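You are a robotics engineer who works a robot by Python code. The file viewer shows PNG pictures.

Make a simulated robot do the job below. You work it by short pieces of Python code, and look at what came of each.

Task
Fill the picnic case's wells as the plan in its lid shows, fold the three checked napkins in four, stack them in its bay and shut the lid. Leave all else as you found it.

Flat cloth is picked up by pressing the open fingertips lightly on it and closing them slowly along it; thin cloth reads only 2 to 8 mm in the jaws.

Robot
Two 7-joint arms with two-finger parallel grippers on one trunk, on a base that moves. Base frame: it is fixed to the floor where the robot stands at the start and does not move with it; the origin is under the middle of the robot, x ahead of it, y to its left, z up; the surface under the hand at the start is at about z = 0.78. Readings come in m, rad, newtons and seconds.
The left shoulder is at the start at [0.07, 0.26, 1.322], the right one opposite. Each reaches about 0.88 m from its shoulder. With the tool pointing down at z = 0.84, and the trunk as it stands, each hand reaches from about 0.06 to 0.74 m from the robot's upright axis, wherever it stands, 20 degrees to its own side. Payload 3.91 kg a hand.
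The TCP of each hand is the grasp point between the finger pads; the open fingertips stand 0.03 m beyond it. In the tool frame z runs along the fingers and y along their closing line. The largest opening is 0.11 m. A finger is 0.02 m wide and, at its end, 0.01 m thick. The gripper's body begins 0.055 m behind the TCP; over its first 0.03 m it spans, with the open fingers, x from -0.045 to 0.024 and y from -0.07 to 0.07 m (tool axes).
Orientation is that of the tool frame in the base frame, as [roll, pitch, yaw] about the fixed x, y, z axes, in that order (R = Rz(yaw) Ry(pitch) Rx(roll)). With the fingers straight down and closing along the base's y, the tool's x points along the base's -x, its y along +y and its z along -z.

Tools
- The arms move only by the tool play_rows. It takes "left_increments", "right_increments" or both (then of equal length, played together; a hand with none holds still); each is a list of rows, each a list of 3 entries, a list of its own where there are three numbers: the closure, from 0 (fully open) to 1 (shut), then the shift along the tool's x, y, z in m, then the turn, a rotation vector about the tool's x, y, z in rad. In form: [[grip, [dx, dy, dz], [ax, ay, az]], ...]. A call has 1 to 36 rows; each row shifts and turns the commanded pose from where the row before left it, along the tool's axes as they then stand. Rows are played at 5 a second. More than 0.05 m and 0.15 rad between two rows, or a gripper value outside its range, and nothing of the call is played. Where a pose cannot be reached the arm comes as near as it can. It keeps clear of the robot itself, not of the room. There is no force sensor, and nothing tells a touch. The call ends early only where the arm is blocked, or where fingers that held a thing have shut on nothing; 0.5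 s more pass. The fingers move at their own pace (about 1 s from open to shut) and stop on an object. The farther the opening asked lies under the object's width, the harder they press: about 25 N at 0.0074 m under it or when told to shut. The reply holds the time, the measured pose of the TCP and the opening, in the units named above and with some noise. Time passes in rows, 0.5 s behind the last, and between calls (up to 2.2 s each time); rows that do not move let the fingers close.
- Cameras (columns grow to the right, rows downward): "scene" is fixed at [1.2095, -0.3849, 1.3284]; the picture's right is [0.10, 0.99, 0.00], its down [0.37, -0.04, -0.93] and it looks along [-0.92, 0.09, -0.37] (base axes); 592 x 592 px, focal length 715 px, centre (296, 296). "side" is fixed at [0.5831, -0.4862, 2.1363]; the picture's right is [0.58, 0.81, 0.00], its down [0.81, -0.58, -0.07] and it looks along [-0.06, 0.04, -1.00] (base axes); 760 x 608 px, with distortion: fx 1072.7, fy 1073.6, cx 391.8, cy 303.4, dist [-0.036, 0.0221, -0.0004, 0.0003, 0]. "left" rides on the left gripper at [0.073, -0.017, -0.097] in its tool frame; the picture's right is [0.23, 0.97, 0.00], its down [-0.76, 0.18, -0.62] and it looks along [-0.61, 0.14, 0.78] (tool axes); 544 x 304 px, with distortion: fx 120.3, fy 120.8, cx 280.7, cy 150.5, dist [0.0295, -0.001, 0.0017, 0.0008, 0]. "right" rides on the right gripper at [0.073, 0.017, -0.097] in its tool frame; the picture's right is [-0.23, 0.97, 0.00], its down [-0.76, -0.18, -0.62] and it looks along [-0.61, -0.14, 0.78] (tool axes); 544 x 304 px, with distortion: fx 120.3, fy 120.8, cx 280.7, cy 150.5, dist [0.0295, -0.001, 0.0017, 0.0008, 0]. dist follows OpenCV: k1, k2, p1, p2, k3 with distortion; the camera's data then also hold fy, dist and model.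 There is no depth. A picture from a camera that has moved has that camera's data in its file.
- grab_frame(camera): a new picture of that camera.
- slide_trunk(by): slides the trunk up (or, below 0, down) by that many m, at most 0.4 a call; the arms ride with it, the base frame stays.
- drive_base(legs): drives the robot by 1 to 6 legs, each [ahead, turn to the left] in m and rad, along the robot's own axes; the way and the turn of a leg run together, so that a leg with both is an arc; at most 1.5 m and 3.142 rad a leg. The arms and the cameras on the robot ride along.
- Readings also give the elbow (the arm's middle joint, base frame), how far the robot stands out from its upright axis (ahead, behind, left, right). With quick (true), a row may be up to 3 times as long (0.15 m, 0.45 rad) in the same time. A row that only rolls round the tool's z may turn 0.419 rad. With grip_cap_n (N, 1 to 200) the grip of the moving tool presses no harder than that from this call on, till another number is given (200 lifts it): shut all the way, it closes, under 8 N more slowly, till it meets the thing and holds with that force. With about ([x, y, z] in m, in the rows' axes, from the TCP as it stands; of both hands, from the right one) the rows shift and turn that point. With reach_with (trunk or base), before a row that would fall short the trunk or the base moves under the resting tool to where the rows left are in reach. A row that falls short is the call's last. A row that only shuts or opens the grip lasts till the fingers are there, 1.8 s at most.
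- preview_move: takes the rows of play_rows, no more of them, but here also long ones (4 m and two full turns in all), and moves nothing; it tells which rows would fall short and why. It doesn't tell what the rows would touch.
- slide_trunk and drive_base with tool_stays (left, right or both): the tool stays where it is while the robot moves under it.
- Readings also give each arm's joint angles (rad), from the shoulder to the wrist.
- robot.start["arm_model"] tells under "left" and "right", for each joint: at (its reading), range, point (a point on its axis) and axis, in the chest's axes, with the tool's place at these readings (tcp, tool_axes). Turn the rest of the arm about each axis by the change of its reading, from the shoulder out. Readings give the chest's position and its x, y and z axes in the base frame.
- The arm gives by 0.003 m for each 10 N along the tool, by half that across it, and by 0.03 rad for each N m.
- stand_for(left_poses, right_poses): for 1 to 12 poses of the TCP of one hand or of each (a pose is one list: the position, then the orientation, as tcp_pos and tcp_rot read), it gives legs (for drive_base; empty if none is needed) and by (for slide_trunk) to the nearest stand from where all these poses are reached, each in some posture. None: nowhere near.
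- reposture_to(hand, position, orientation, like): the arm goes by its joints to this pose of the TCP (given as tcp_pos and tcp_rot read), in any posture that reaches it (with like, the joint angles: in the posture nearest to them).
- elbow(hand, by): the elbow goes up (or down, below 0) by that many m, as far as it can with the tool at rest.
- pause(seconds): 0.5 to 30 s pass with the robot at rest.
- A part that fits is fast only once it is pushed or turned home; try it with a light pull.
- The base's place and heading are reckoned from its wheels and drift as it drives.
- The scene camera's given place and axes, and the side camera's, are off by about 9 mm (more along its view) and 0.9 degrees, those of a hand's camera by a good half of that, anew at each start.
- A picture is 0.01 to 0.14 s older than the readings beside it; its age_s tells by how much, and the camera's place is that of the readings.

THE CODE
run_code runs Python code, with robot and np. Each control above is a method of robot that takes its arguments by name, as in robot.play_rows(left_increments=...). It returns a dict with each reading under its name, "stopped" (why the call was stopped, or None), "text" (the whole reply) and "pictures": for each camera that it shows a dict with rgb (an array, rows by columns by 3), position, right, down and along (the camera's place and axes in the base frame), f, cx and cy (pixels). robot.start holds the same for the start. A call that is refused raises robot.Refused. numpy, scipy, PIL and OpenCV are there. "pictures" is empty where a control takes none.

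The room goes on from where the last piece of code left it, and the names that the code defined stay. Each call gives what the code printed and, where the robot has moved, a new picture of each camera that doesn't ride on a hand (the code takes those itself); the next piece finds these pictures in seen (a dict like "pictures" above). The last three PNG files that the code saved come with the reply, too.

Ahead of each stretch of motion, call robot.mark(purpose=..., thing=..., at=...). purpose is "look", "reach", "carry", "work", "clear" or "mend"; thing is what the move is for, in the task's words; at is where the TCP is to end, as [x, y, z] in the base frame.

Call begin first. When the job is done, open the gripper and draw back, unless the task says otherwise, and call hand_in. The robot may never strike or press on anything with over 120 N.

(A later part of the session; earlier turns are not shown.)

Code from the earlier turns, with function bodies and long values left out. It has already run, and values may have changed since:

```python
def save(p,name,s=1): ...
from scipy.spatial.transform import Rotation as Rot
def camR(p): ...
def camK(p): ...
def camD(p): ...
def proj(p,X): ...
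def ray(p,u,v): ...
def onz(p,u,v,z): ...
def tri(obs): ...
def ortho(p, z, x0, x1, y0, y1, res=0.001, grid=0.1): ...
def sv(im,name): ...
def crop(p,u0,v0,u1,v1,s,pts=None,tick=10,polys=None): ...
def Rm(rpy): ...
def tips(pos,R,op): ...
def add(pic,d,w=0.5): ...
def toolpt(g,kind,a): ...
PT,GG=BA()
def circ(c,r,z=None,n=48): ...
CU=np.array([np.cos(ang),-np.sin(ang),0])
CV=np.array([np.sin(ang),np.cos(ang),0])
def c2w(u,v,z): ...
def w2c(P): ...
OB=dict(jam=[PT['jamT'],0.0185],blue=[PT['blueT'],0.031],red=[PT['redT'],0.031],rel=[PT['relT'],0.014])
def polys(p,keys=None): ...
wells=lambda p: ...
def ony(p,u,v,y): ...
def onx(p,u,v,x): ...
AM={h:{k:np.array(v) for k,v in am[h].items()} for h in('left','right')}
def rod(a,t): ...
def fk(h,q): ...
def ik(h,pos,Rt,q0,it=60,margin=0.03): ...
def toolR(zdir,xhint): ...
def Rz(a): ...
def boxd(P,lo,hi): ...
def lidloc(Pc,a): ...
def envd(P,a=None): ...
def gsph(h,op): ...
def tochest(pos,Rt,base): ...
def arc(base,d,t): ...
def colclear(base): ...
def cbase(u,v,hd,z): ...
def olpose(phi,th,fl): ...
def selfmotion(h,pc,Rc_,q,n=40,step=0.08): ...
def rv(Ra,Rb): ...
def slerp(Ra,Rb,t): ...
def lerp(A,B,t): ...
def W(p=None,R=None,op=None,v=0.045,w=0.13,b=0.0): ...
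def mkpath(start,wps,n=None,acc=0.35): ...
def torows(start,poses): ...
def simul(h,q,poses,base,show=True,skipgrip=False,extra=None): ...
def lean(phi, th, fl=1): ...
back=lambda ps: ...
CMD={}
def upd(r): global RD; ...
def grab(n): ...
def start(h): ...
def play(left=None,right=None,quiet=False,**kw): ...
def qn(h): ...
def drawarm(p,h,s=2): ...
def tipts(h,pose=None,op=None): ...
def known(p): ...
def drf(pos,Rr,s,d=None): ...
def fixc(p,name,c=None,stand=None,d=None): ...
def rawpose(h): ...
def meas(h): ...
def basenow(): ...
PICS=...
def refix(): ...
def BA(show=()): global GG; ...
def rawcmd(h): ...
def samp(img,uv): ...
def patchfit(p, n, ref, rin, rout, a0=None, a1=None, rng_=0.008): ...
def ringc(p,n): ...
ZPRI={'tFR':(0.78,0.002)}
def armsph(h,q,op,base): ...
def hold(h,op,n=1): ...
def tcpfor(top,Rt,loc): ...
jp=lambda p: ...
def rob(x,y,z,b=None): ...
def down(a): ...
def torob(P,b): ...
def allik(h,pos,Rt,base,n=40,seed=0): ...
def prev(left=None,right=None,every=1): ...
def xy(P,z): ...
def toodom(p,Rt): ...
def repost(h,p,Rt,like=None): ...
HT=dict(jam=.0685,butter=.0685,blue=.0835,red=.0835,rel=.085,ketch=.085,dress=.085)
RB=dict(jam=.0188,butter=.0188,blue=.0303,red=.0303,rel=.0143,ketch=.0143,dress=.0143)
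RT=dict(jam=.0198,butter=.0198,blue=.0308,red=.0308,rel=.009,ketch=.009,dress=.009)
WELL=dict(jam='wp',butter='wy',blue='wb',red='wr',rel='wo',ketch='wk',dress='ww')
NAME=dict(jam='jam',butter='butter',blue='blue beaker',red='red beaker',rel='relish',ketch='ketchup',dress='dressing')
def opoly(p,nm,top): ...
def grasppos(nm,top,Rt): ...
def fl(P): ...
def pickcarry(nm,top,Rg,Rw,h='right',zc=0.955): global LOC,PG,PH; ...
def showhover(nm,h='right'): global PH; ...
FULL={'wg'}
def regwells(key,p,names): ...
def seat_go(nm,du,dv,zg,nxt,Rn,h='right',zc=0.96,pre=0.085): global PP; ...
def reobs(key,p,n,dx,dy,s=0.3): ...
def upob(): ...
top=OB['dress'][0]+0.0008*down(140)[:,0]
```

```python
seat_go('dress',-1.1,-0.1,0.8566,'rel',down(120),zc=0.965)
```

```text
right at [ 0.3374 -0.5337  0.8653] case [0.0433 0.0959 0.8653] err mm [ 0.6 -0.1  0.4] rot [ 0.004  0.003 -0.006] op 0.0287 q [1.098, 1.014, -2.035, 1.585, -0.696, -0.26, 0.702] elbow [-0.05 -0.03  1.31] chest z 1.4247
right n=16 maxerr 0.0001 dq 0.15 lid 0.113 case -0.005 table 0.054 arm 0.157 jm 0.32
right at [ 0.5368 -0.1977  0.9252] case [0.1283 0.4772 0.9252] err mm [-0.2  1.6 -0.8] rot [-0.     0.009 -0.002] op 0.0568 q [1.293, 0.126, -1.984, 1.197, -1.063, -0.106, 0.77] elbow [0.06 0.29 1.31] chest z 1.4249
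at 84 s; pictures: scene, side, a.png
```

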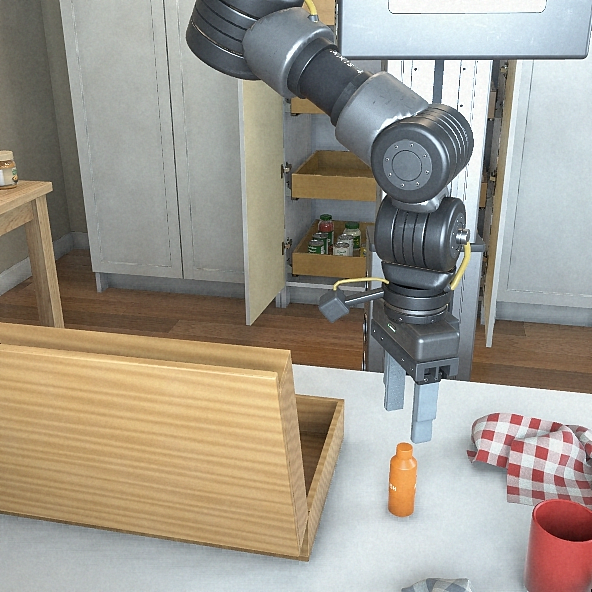

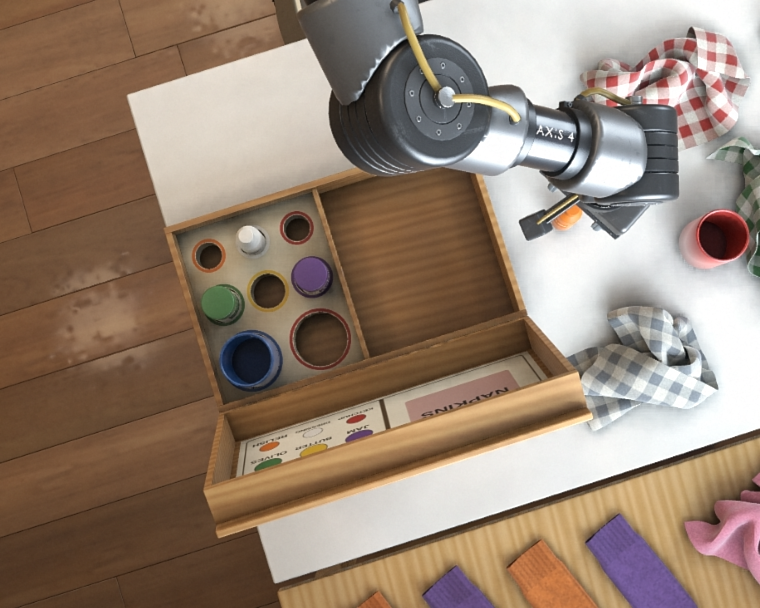

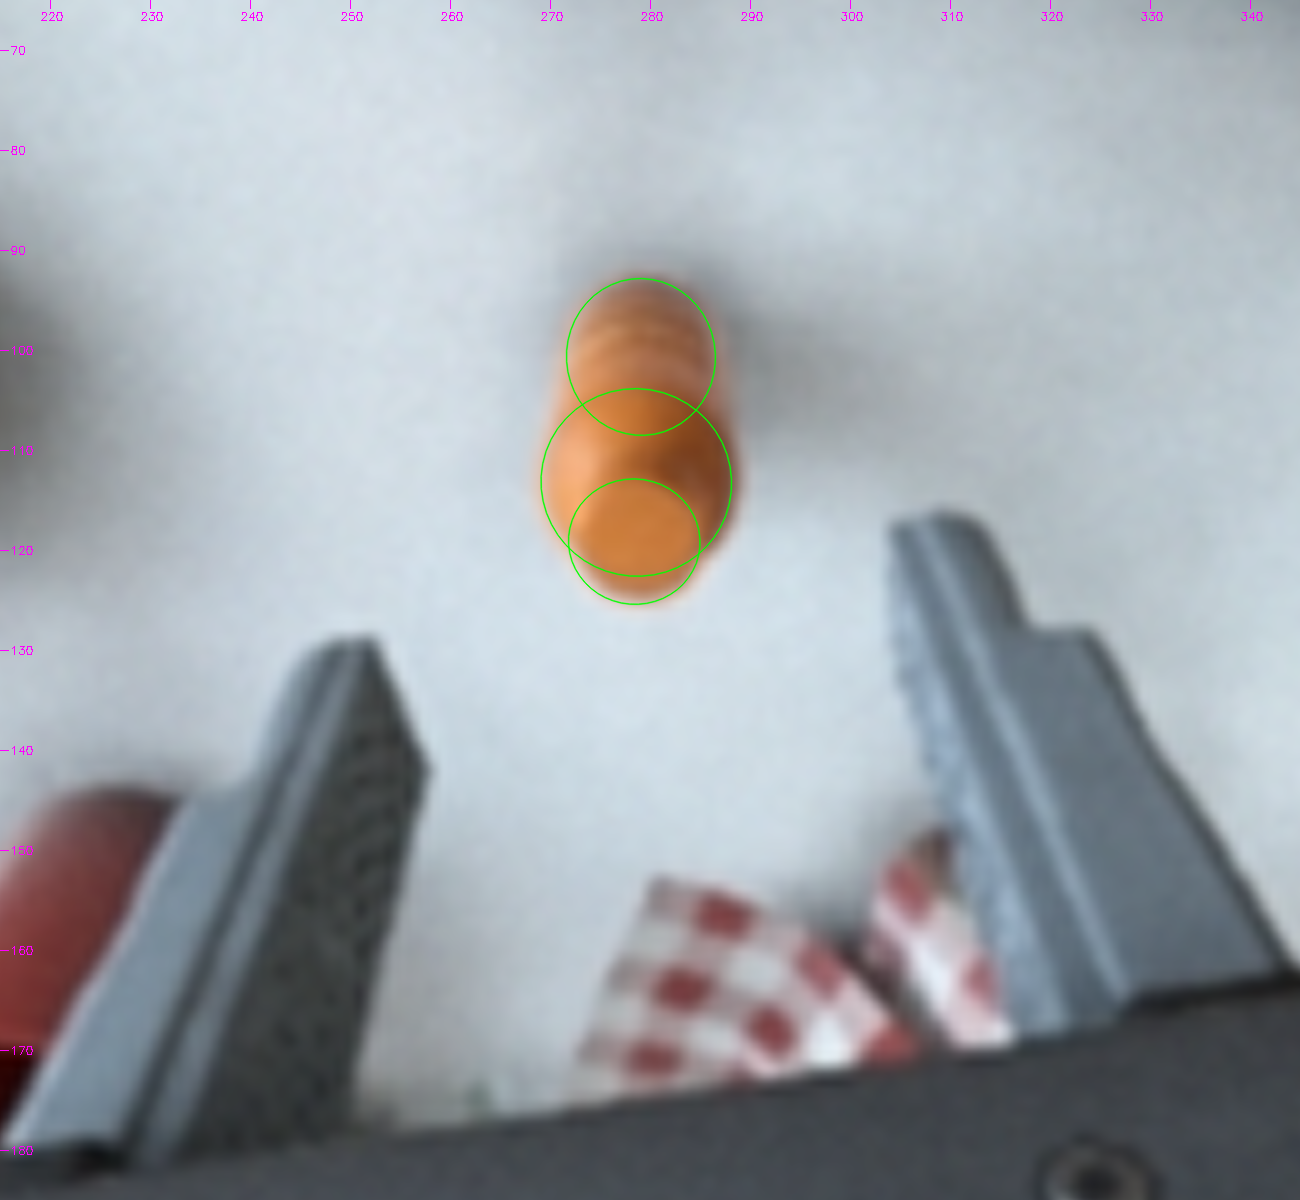

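```python
pickcarry('rel',OB['rel'][0],down(120),down(90),zc=0.965)
b=basenow(); lo,hi=AM['right']['range'].T
for nm,phi in (('red',218),('butter',244),('ketch',233)):
    for zt in (1.32,1.25,1.18):
        o=[]
        for th in (0,15,25,35):
            Rt=lean(phi,th); g=grasppos(nm,OB[nm][0],Rt); q,e=ik('right',*tochest(g,Rt,(*b[:3],zt)),[1.2,-0.2,-2.0,1.0,-1.1,0,0],it=100,margin=0.06)
            Rw_=lean(90,th); q2,e2=ik('right',*tochest(xy(PT[WELL[nm]],0.97),Rw_,(*b[:3],zt)),[1.3,0.9,-2.0,1.6,-0.8,0,0.8],it=100,margin=0.06)
            o.append('%d: %.3f q4 %.2f q2 %.2f| %.3f'%(th,e,q[3],q[1],e2))
        print(nm,zt,o)
```

```text
right at [ 0.5374 -0.1983  0.8573] case [0.129  0.4768 0.8573] err mm [ 0.4  1.  -0.7] rot [-0.     0.005 -0.002] op 0.0287 q [1.162, 0.051, -2.037, 0.944, -0.953, -0.073, 0.635] elbow [0.04 0.31 1.26] chest z 1.4249
right n=17 maxerr 0.0000 dq 0.17 lid 0.096 case 0.031 table 0.061 arm 0.131 jm 0.31
right at [ 0.3211 -0.5874  0.9016] case [0.0445 0.0398 0.9016] err mm [1.  0.5 0.8] rot [ 0.002  0.009 -0.004] op 0.0287 q [1.192, 1.145, -2.072, 1.606, -0.73, -0.188, 0.611] elbow [-0.07 -0.06  1.34] chest z 1.4252
wy shift u,v mm [0.3 5.4] 0.87
top-well u,v mm [ 0.8  0.8 93.1]
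red 1.32 ['0: 0.034 q4 0.58 q2 -0.34| 0.000', '15: 0.000 q4 0.69 q2 -0.27| 0.000', '25: 0.000 q4 0.99 q2 -0.15| 0.000', '35: 0.000 q4 1.16 q2 -0.08| 0.000']
red 1.25 ['0: 0.022 q4 0.67 q2 -0.34| 0.000', '15: 0.000 q4 0.91 q2 -0.20| 0.000', '25: 0.000 q4 1.16 q2 -0.09| 0.000', '35: 0.000 q4 1.32 q2 -0.02| 0.000']
red 1.18 ['0: 0.015 q4 0.74 q2 -0.34| 0.000', '15: 0.000 q4 1.02 q2 -0.15| 0.000', '25: 0.000 q4 1.26 q2 -0.05| 0.000', '35: 0.000 q4 1.43 q2 0.02| 0.009']
butter 1.32 ['0: 0.104 q4 0.86 q2 -0.34| 0.000', '15: 0.059 q4 0.93 q2 -0.34| 0.000', '25: 0.010 q4 1.00 q2 -0.34| 0.000', '35: 0.000 q4 1.12 q2 -0.34| 0.000']
butter 1.25 ['0: 0.099 q4 1.03 q2 -0.34| 0.000', '15: 0.063 q4 1.09 q2 -0.34| 0.000', '25: 0.013 q4 1.13 q2 -0.34| 0.000', '35: 0.000 q4 1.29 q2 -0.34| 0.004']
butter 1.18 ['0: 0.088 q4 1.16 q2 -0.34| 0.000', '15: 0.066 q4 1.11 q2 -0.34| 0.000', '25: 0.017 q4 1.27 q2 -0.34| 0.000', '35: 0.000 q4 1.41 q2 -0.34| 0.029']
ketch 1.32 ['0: 0.138 q4 0.49 q2 -0.34| 0.000', '15: 0.068 q4 0.68 q2 -0.34| 0.000', '25: 0.020 q4 0.68 q2 -0.34| 0.000', '35: 0.000 q4 0.72 q2 -0.34| 0.000']
ketch 1.25 ['0: 0.092 q4 0.75 q2 -0.34| 0.000', '15: 0.043 q4 0.72 q2 -0.34| 0.000', '25: 0.012 q4 0.76 q2 -0.34| 0.000', '35: 0.000 q4 0.97 q2 -0.34| 0.000']
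ketch 1.18 ['0: 0.095 q4 0.88 q2 -0.34| 0.000', '15: 0.040 q4 0.83 q2 -0.34| 0.000', '25: 0.010 q4 0.85 q2 -0.34| 0.000', '35: 0.000 q4 1.13 q2 -0.34| 0.000']
at 90 s; pictures: scene, side, a.png
```

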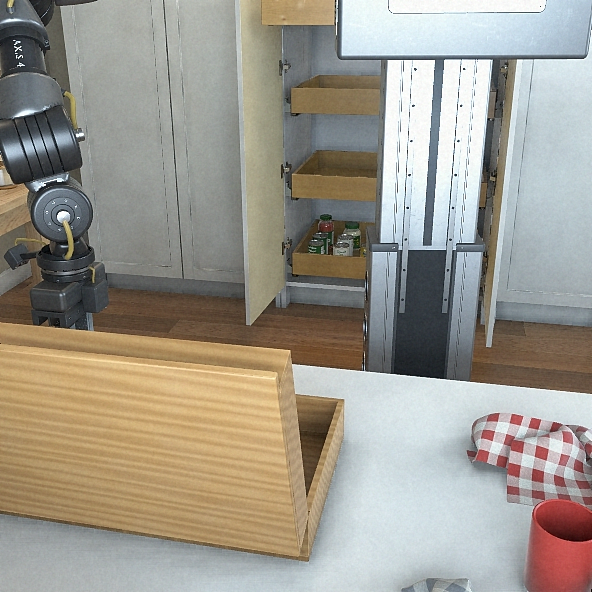

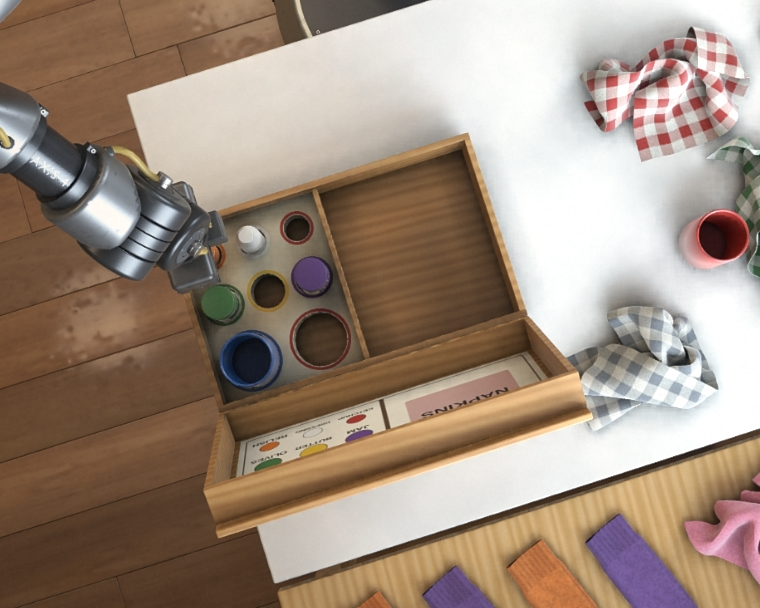

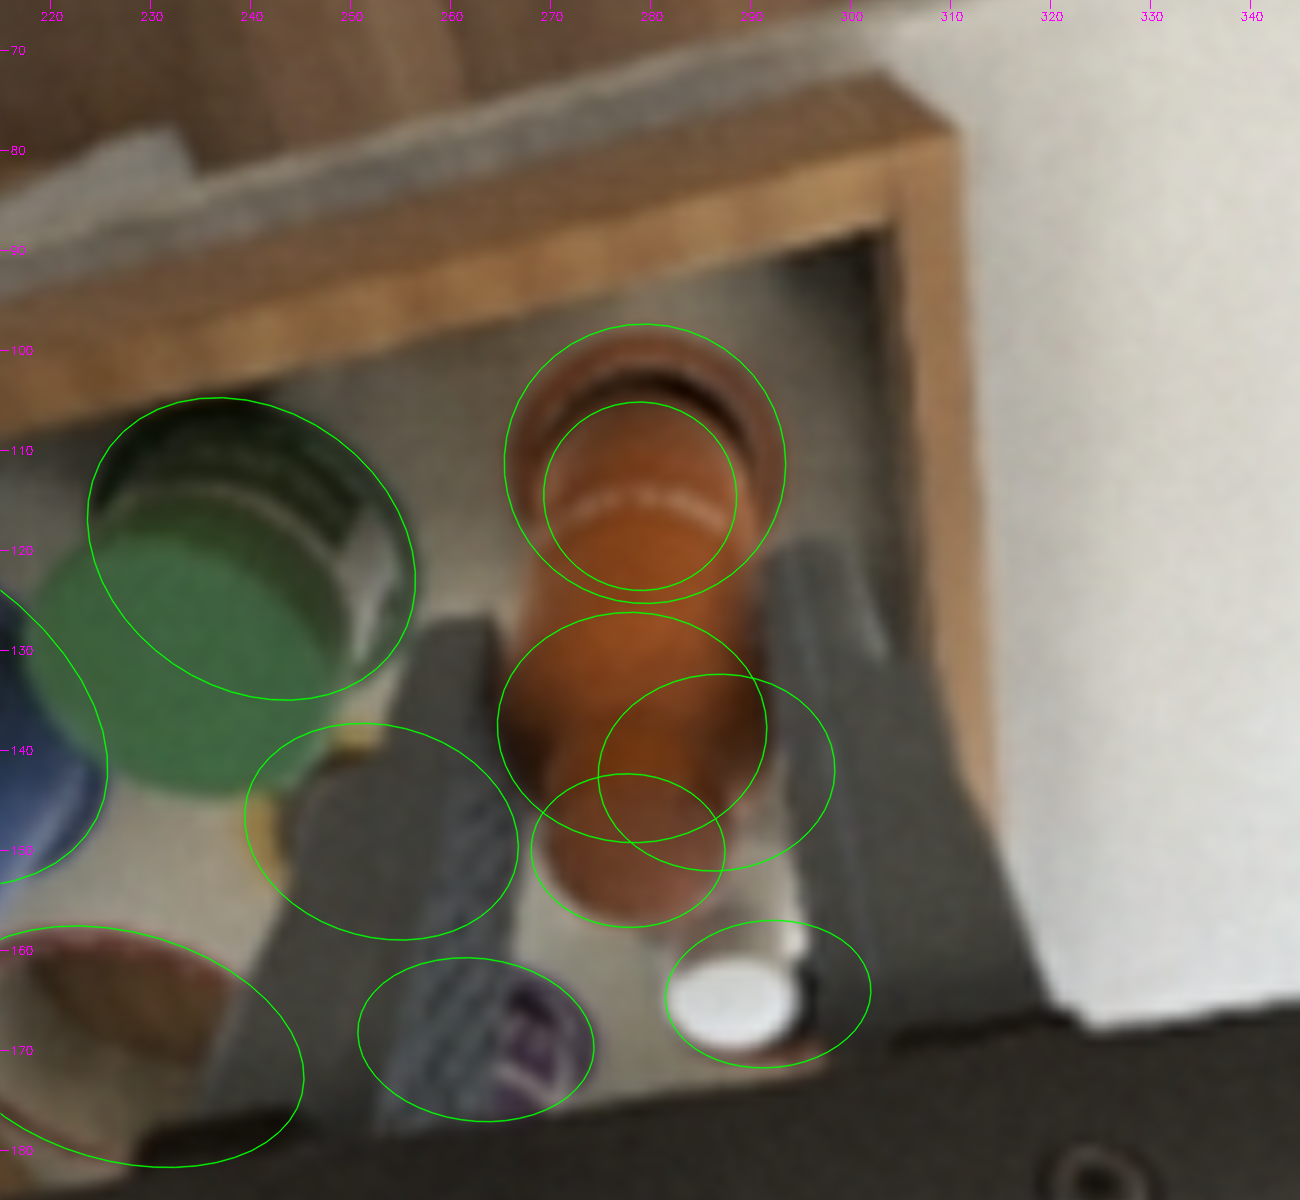

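```python
def seat_only(nm,du,dv,zg,h='right'):
    s=start(h); q=s[0]+(du*CU+dv*CV)*1e-3; st_=xy(q,zg+0.0083)
    r=play(**{h:mkpath(s,[W(q-[0,0,0.003],v=0.005),W(st_,v=0.01)])}); m=meas(h)
    if r['stopped'] or m[0][2]-st_[2]>0.0025: print('not seated'); showhover(nm,h); return None
    FULL.add(WELL[nm]); robot.mark(purpose='clear',thing=NAME[nm],at=fl(xy(q,0.96)))
    return hold(h,m[2]+0.009,1)
def goto(h,p,show=False):
    simul(h,qn(h),p,basenow(),show=show); t=prev(**{h:p},every=1 if len(p)<=36 else 2)
    if 'every' not in t: print(t); return None
    return play(**{h:p})
p=seat_only('rel',-0.8,0.5,0.8573)
if p:
    Rn=lean(222,20); g=grasppos('red',OB['red'][0],Rn); robot.mark(purpose='reach',thing='red beaker',at=fl(g)); s=p[-1][0]
    p+=mkpath(p[-1],[W(s+[0,0,0.04],v=0.025),W(xy(s,0.98),b=0.04),W(c2w(0.07,0.4,1.03),lean(160,8),b=0.15),W(g-0.07*Rn[:,2]+[0,0,0.105],Rn,0.092)])
    if goto('right',p):
        upd(robot.slide_trunk(by=-0.105)); o=CMD['right'][2]; CMD.clear()
        PP=grab('right'); sv(crop(PP,215,65,345,185,10,polys=opoly(PP,'red',OB['red'][0])),'a.png')
```

```text
right at [ 0.3206 -0.5863  0.8665] case [0.0437 0.0407 0.8665] err mm [1.1 0.8 0.9] rot [ 0.002  0.009 -0.004] op 0.0287 q [1.103, 1.084, -2.068, 1.508, -0.648, -0.171, 0.592] elbow [-0.06 -0.05  1.32] chest z 1.4252
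right n=24 maxerr 0.0001 dq 0.16 lid 0.141 case -0.004 table 0.055 arm 0.167 jm 0.24
right at [ 0.6392 -0.0832  1.0375] case [0.19   0.6179 1.0375] err mm [ 0.1  1.8 -0.8] rot [-0.002 -0.    -0.005] op 0.0905 q [1.527, -0.056, -2.079, 1.18, -0.827, -0.094, -0.829] elbow [0.06 0.35 1.39] chest z 1.4252
at 99 s; pictures: scene, side, a.png
```

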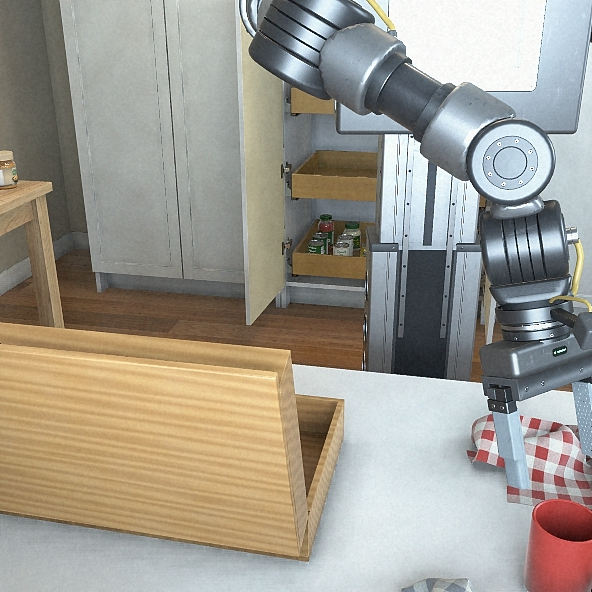

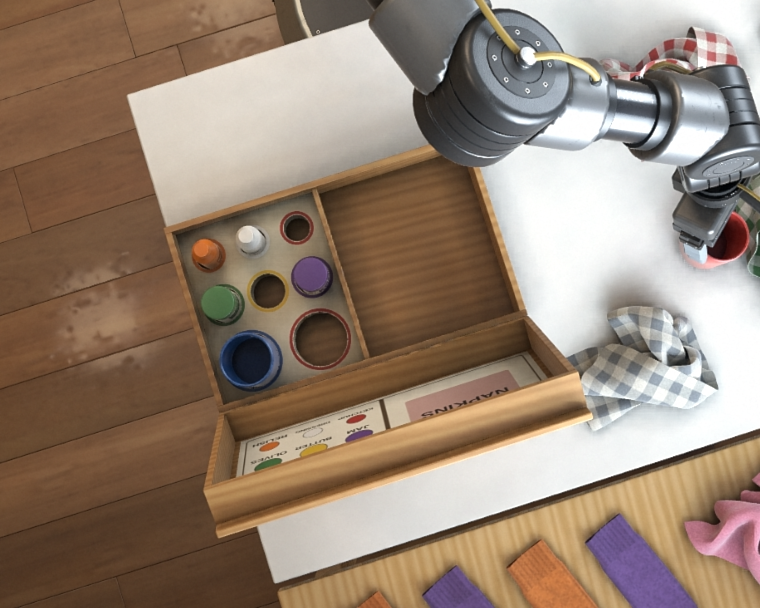

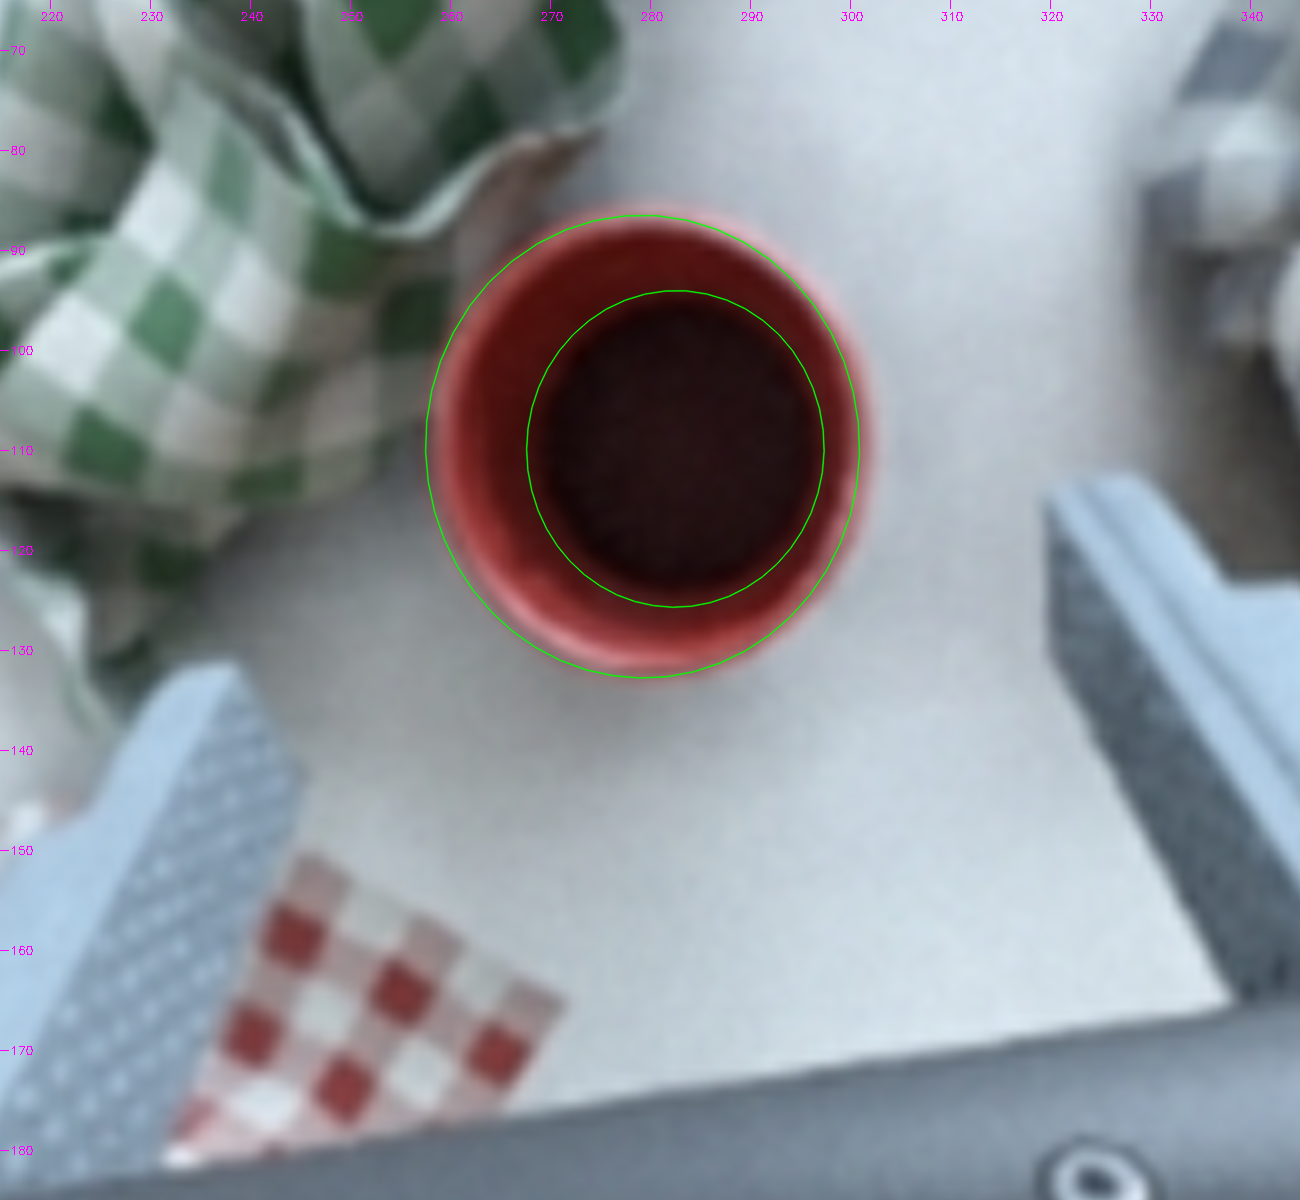

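```python
def pickcarry(nm,top,Rg,Rw,h='right',zc=0.955,via=None):
    global LOC,PG,PH,ZG
    g=grasppos(nm,top,Rg); op=2*RB[nm]+0.024
    robot.mark(purpose='reach',thing=NAME[nm],at=fl(g))
    p=mkpath(start(h),[W(g-0.035*Rg[:,2],Rg,op,b=0.02,v=0.035),W(g,v=0.02)])+[(g,Rg,0.0)]
    t=prev(**{h:p})
    if 'every' not in t: print(t); return
    r=play(**{h:p},grip_cap_n=25); m=meas(h); PG=grab(h); ZG=m[0][2]
    if r['stopped'] or abs(m[2]-2*RB[nm])>0.005: print('bad grasp'); return
    LOC=m[1].T@(top-m[0]); LOC[1]=0
    carry(nm,g,Rw,h,zc,via)
def carry(nm,g,Rw,h,zc,via):
    hov=tcpfor(xy(PT[WELL[nm]],0.8155+HT[nm]+0.008),Rw,LOC)
    robot.mark(purpose='carry',thing=NAME[nm],at=fl(hov-[0,0,0.036])); Rg=start(h)[1]
    p=mkpath(start(h),[W(xy(g,zc+0.01),b=0.05)]+([W(xy(via,zc+0.015),Rz(0.6*Rot.from_matrix(Rw@Rg.T).as_rotvec()[2])@Rg,b=0.1)] if via is not None else [])+[W(xy(hov,zc+0.02),Rw,b=0.04),W(hov,v=0.025)])
    if goto(h,p): showhover(nm,h)
top=OB['red'][0]+0.001*Rn[:,1]
pickcarry('red',top,Rn,lean(255,20),zc=0.97,via=c2w(0.13,0.38,0))
```

```text
right at [ 0.6616 -0.0762  0.8676] case [0.2091 0.6315 0.8676] err mm [ 0.2 -0.   0. ] rot [-0.007  0.002  0.001] op 0.0626 q [1.377, -0.166, -2.155, 0.852, -0.735, -0.01, -0.951] elbow [0.04 0.39 1.23] chest z 1.3198
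right n=18 maxerr 0.0001 dq 0.21 lid 0.029 case 0.042 table 0.071 arm 0.082 jm 0.21
right at [ 0.4806 -0.5414  0.9108] case [0.1817 0.1331 0.9108] err mm [-0.5 -0.2 -1.2] rot [-0.001 -0.003  0.003] op 0.0626 q [1.538, 1.035, -2.154, 1.482, -0.679, 0.239, -2.182] elbow [-0.02 -0.03  1.3 ] chest z 1.3205
top-well u,v mm [-0.4 -0.3 89.6]
at 105 s; pictures: scene, side, a.png
```

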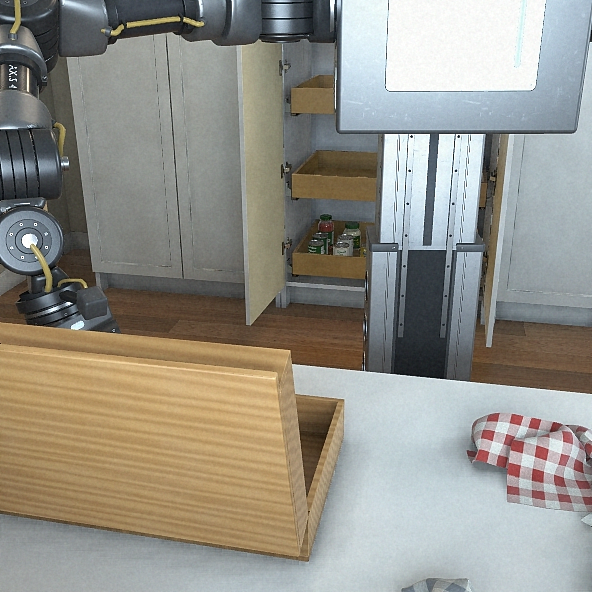

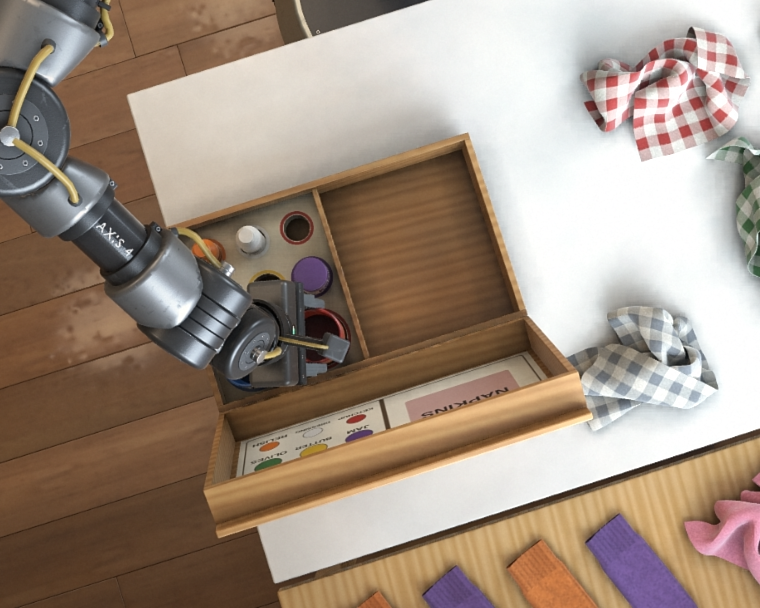

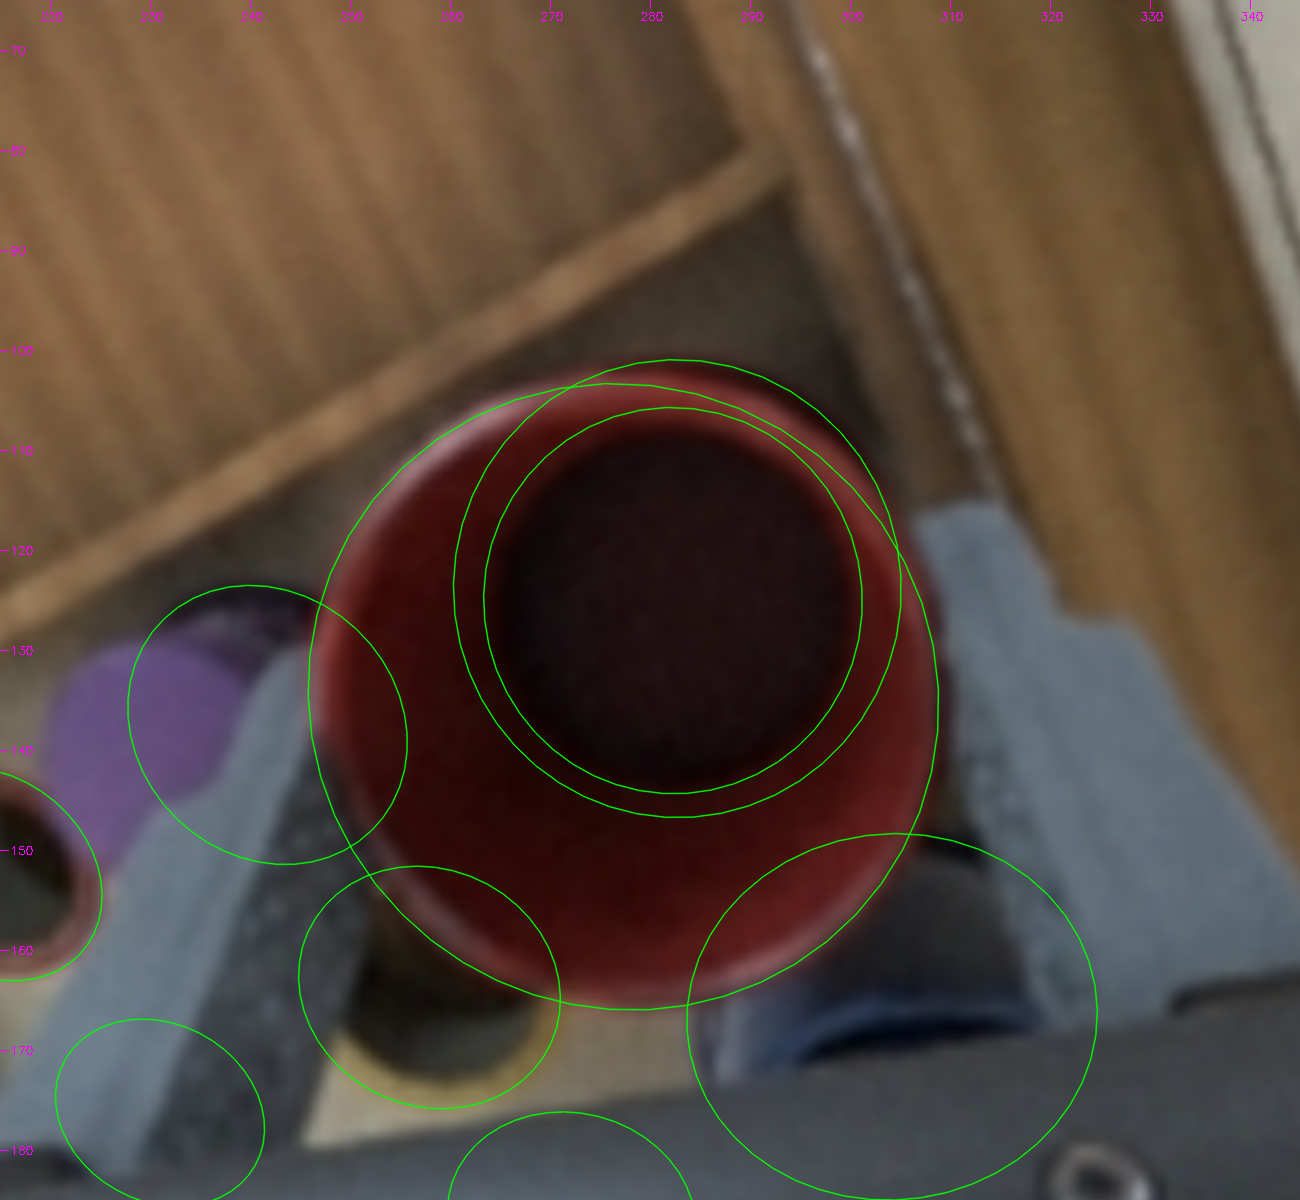

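```python
def tonext(p,nxt,Rn,via=None,h='right',pre=0.065):
    global PP
    g=grasppos(nxt,OB[nxt][0],Rn); robot.mark(purpose='reach',thing=NAME[nxt],at=fl(g)); s=p[-1][0]; z=p[-1][1][:,2]
    p=p+mkpath(p[-1],[W(s+[0,0,0.04],v=0.025),W(xy(s,0.97),b=0.04)]+([W(via,slerp(p[-1][1],Rn,0.5),b=0.12)] if via is not None else [])+[W(g-pre*Rn[:,2]+[0,0,0.03],Rn,2*RB[nxt]+0.03,b=0.03),W(g-pre*Rn[:,2])])
    if goto(h,p):
        PP=grab(h); sv(crop(PP,215,65,345,185,10,polys=opoly(PP,nxt,OB[nxt][0])),'a.png')
p=seat_only('red',0.2,0.3,ZG)
if p:
    Rn=lean(252,34); tonext(p,'butter',Rn,via=c2w(0.06,0.45,0.97))
```

```text
right at [ 0.4812 -0.5409  0.876 ] case [0.1821 0.1337 0.876 ] err mm [-0.2  0.1  0.1] rot [-0.001 -0.003  0.003] op 0.0626 q [1.445, 0.995, -2.15, 1.41, -0.606, 0.244, -2.199] elbow [-0.02 -0.02  1.27] chest z 1.3206
right n=21 maxerr 0.0000 dq 0.13 lid 0.005 case 0.006 table 0.065 arm 0.068 jm 0.15
right at [0.4785 0.1305 0.9048] case [-0.0291  0.771   0.9048] err mm [ 1.5  0.5 -1.5] rot [-0.003  0.002  0.007] op 0.0687 q [1.286, -0.25, -1.944, 1.417, -0.675, -0.529, -1.161] elbow [0.02 0.42 1.21] chest z 1.3203
at 112 s; pictures: scene, side, a.png
```

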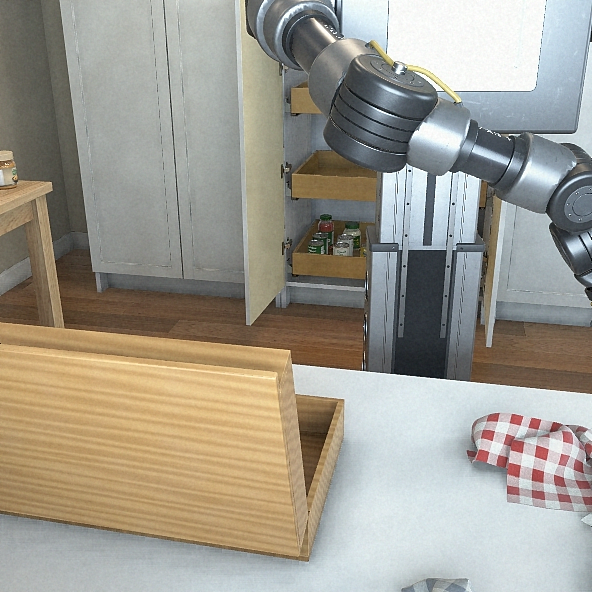

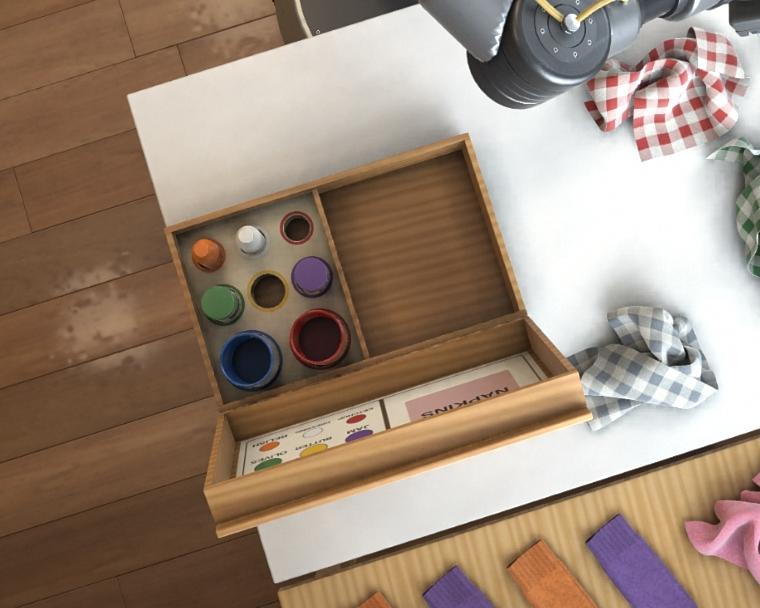

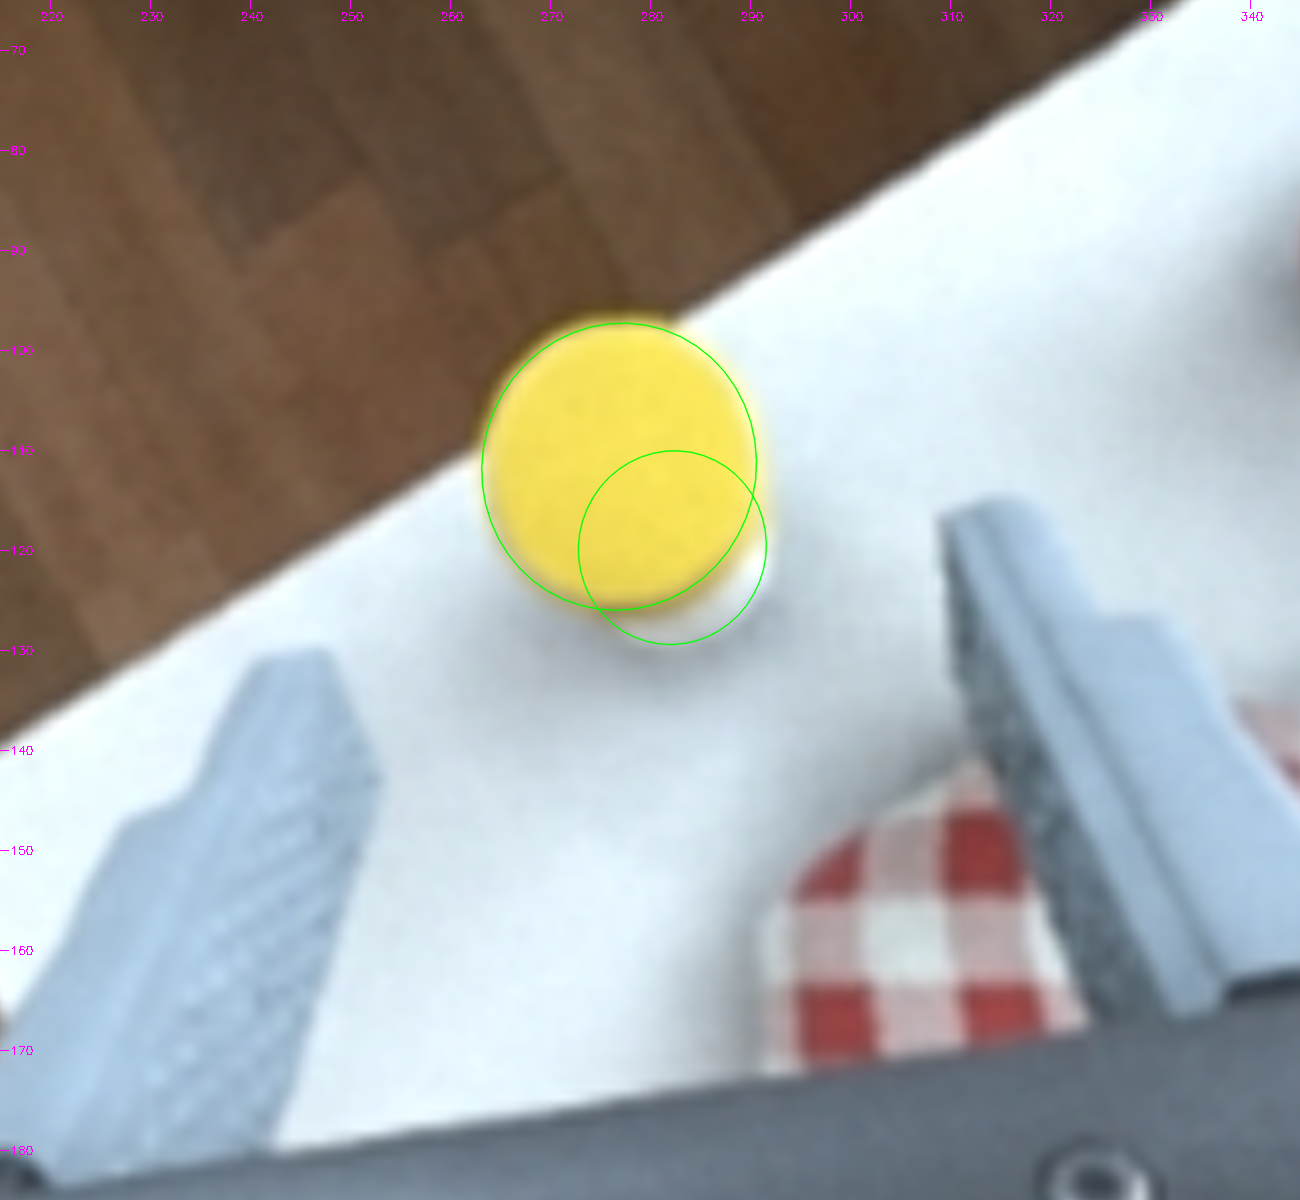

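```python
pickcarry('butter',OB['butter'][0],Rn,lean(266,34),zc=0.96)
Sx=grab('side'); m=meas('right'); top=m[0]+m[1]@LOC
sv(crop(Sx,210,230,330,350,8,polys=opoly(Sx,'butter',top)+wells(Sx),pts=proj(Sx,tipts('right'))),'b.png')
```

```text
right at [0.5002 0.1596 0.8513] case [-0.0176  0.8054  0.8513] err mm [ 1.7  0.2 -1.1] rot [ 0.001 -0.     0.001] op 0.0394 q [1.15, -0.347, -1.981, 1.091, -0.564, -0.419, -1.361] elbow [-0.02  0.45  1.17] chest z 1.3211
right n=23 maxerr 0.0001 dq 0.17 lid 0.087 case 0.028 table 0.058 arm 0.128 jm 0.07
right at [ 0.3941 -0.5621  0.8946] case [0.106  0.0866 0.8946] err mm [-1.2  0.6 -1.2] rot [-0.005 -0.     0.003] op 0.0394 q [1.267, 1.264, -1.943, 1.487, -0.599, 0.476, -2.58] elbow [-0.1  -0.08  1.27] chest z 1.3237
wk shift u,v mm [ 1.7 -0. ] 0.07
top-well u,v mm [-1.2  0.2 74.5]
at 119 s; pictures: scene, side, a.png, b.png
```

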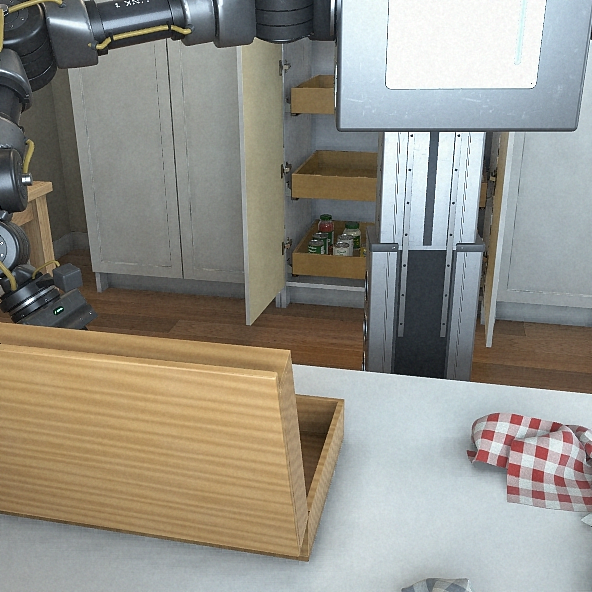

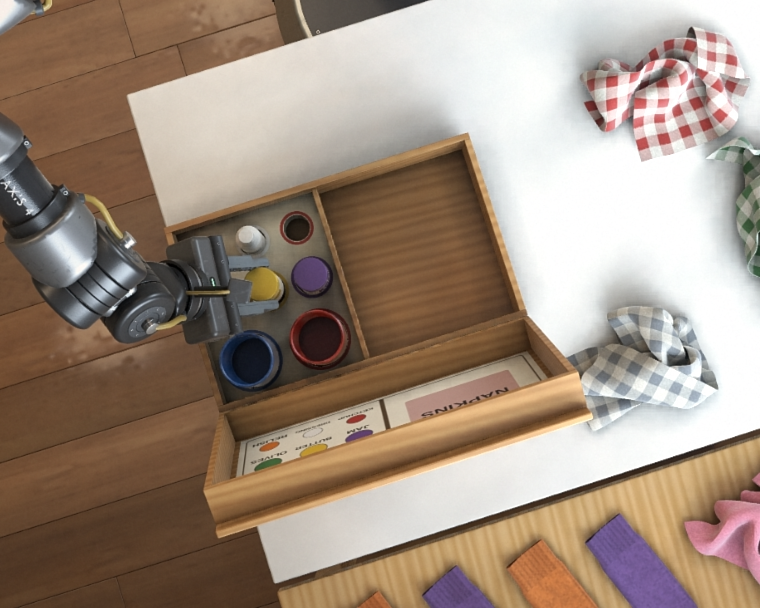

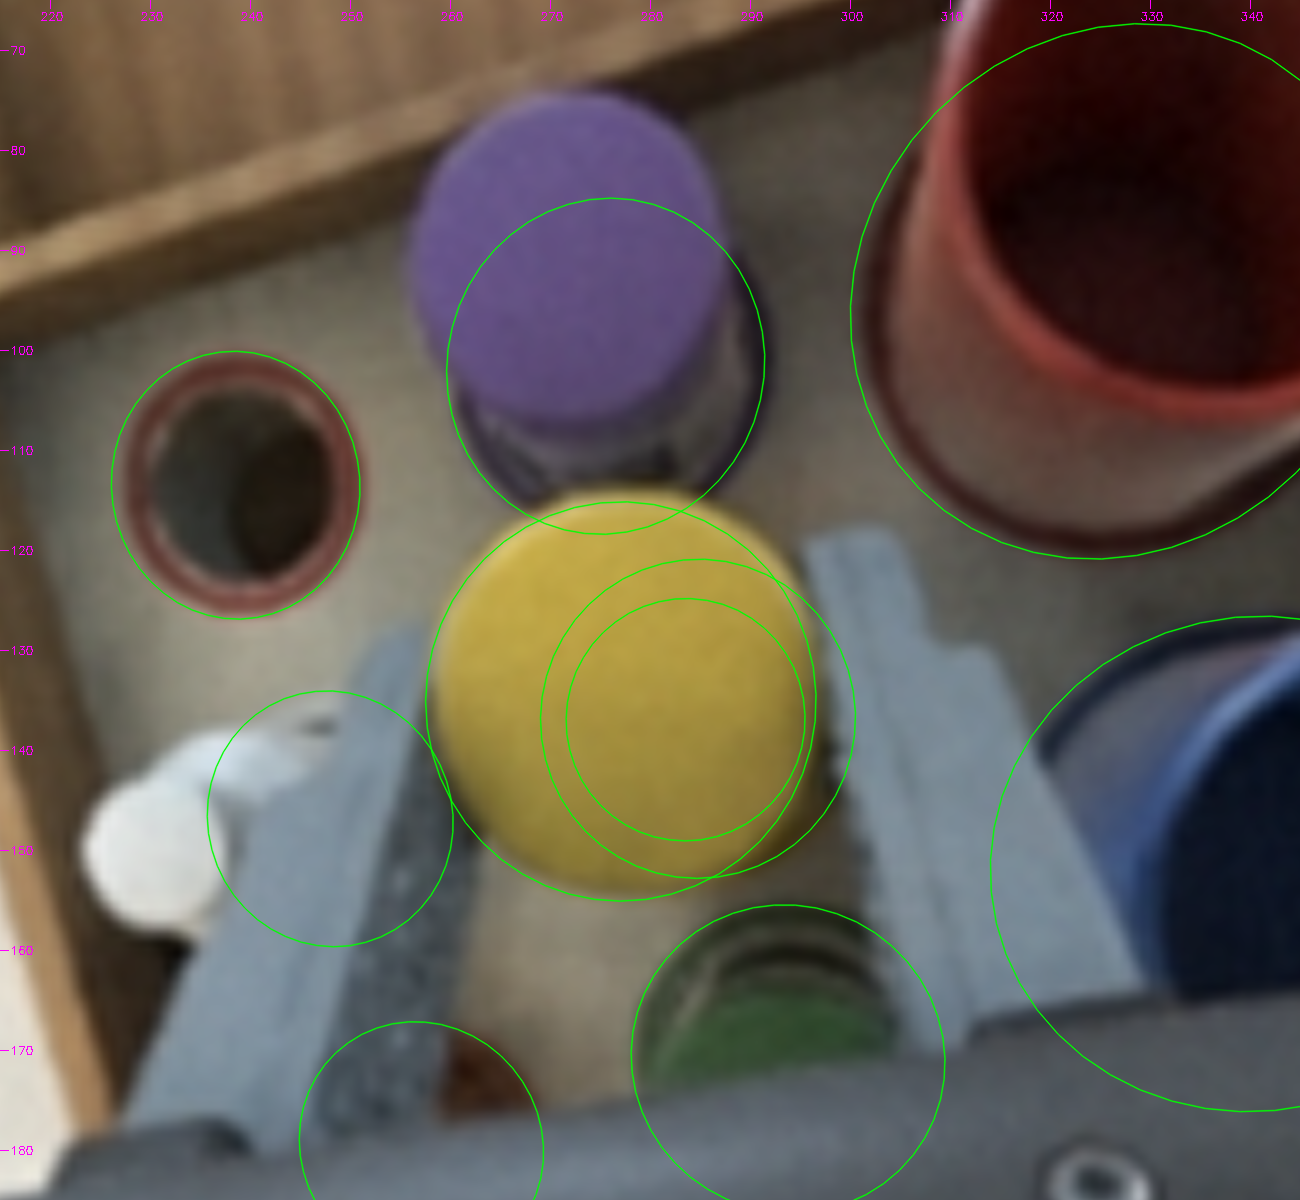

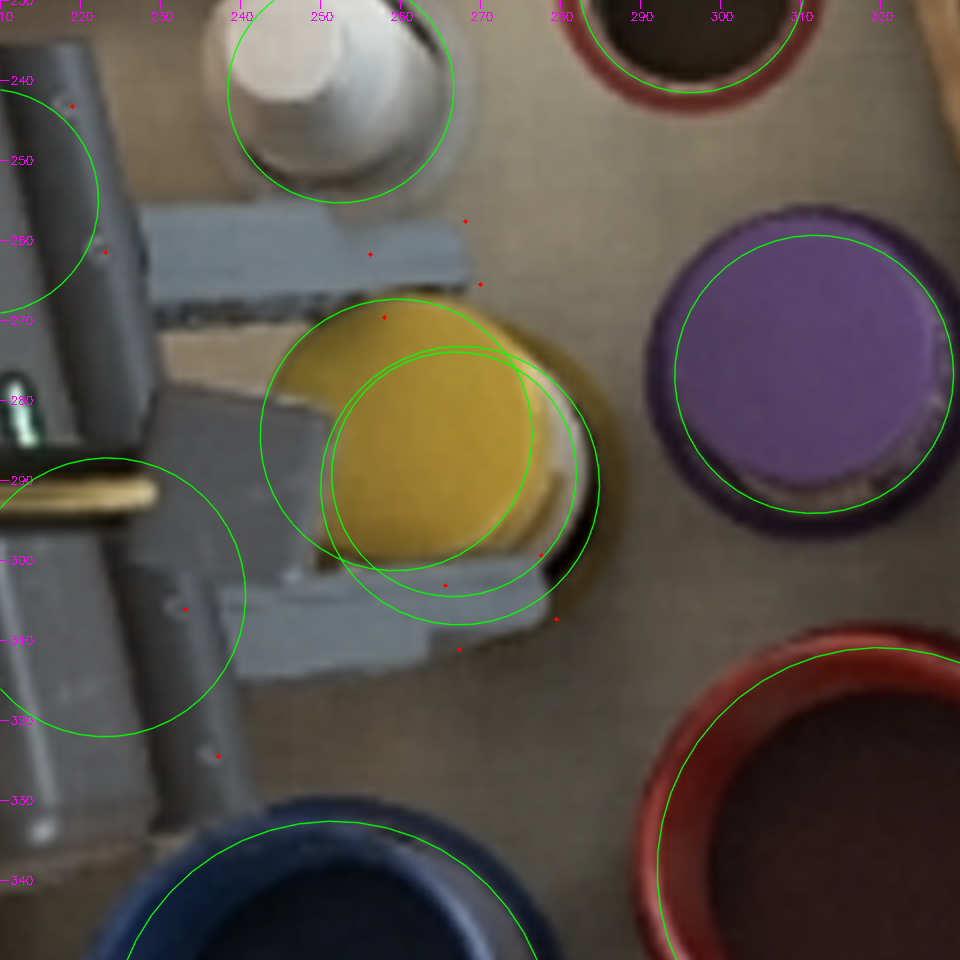

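```python
p=seat_only('butter',1.8,-1.2,ZG)
if p:
    Rn=lean(238,35); tonext(p,'ketch',Rn,via=c2w(0.08,0.45,0.97))
```

```text
right at [ 0.3964 -0.5637  0.8593] case [0.1086 0.0858 0.8593] err mm [-0.2  0.7 -0.3] rot [-0.004  0.004  0.001] op 0.0394 q [1.176, 1.201, -1.946, 1.389, -0.513, 0.506, -2.59] elbow [-0.09 -0.07  1.25] chest z 1.3237
right n=22 maxerr 0.0001 dq 0.17 lid 0.073 case -0.009 table 0.050 arm 0.114 jm 0.23
right at [0.5944 0.0775 0.9071] case [0.0975 0.7567 0.9071] err mm [ 1.4 -0.1 -1. ] rot [-0.003  0.    -0.001] op 0.0583 q [1.255, -0.182, -1.815, 1.148, -0.682, -0.466, -1.258] elbow [0.03 0.4  1.2 ] chest z 1.3199
at 125 s; pictures: scene, side, a.png
```

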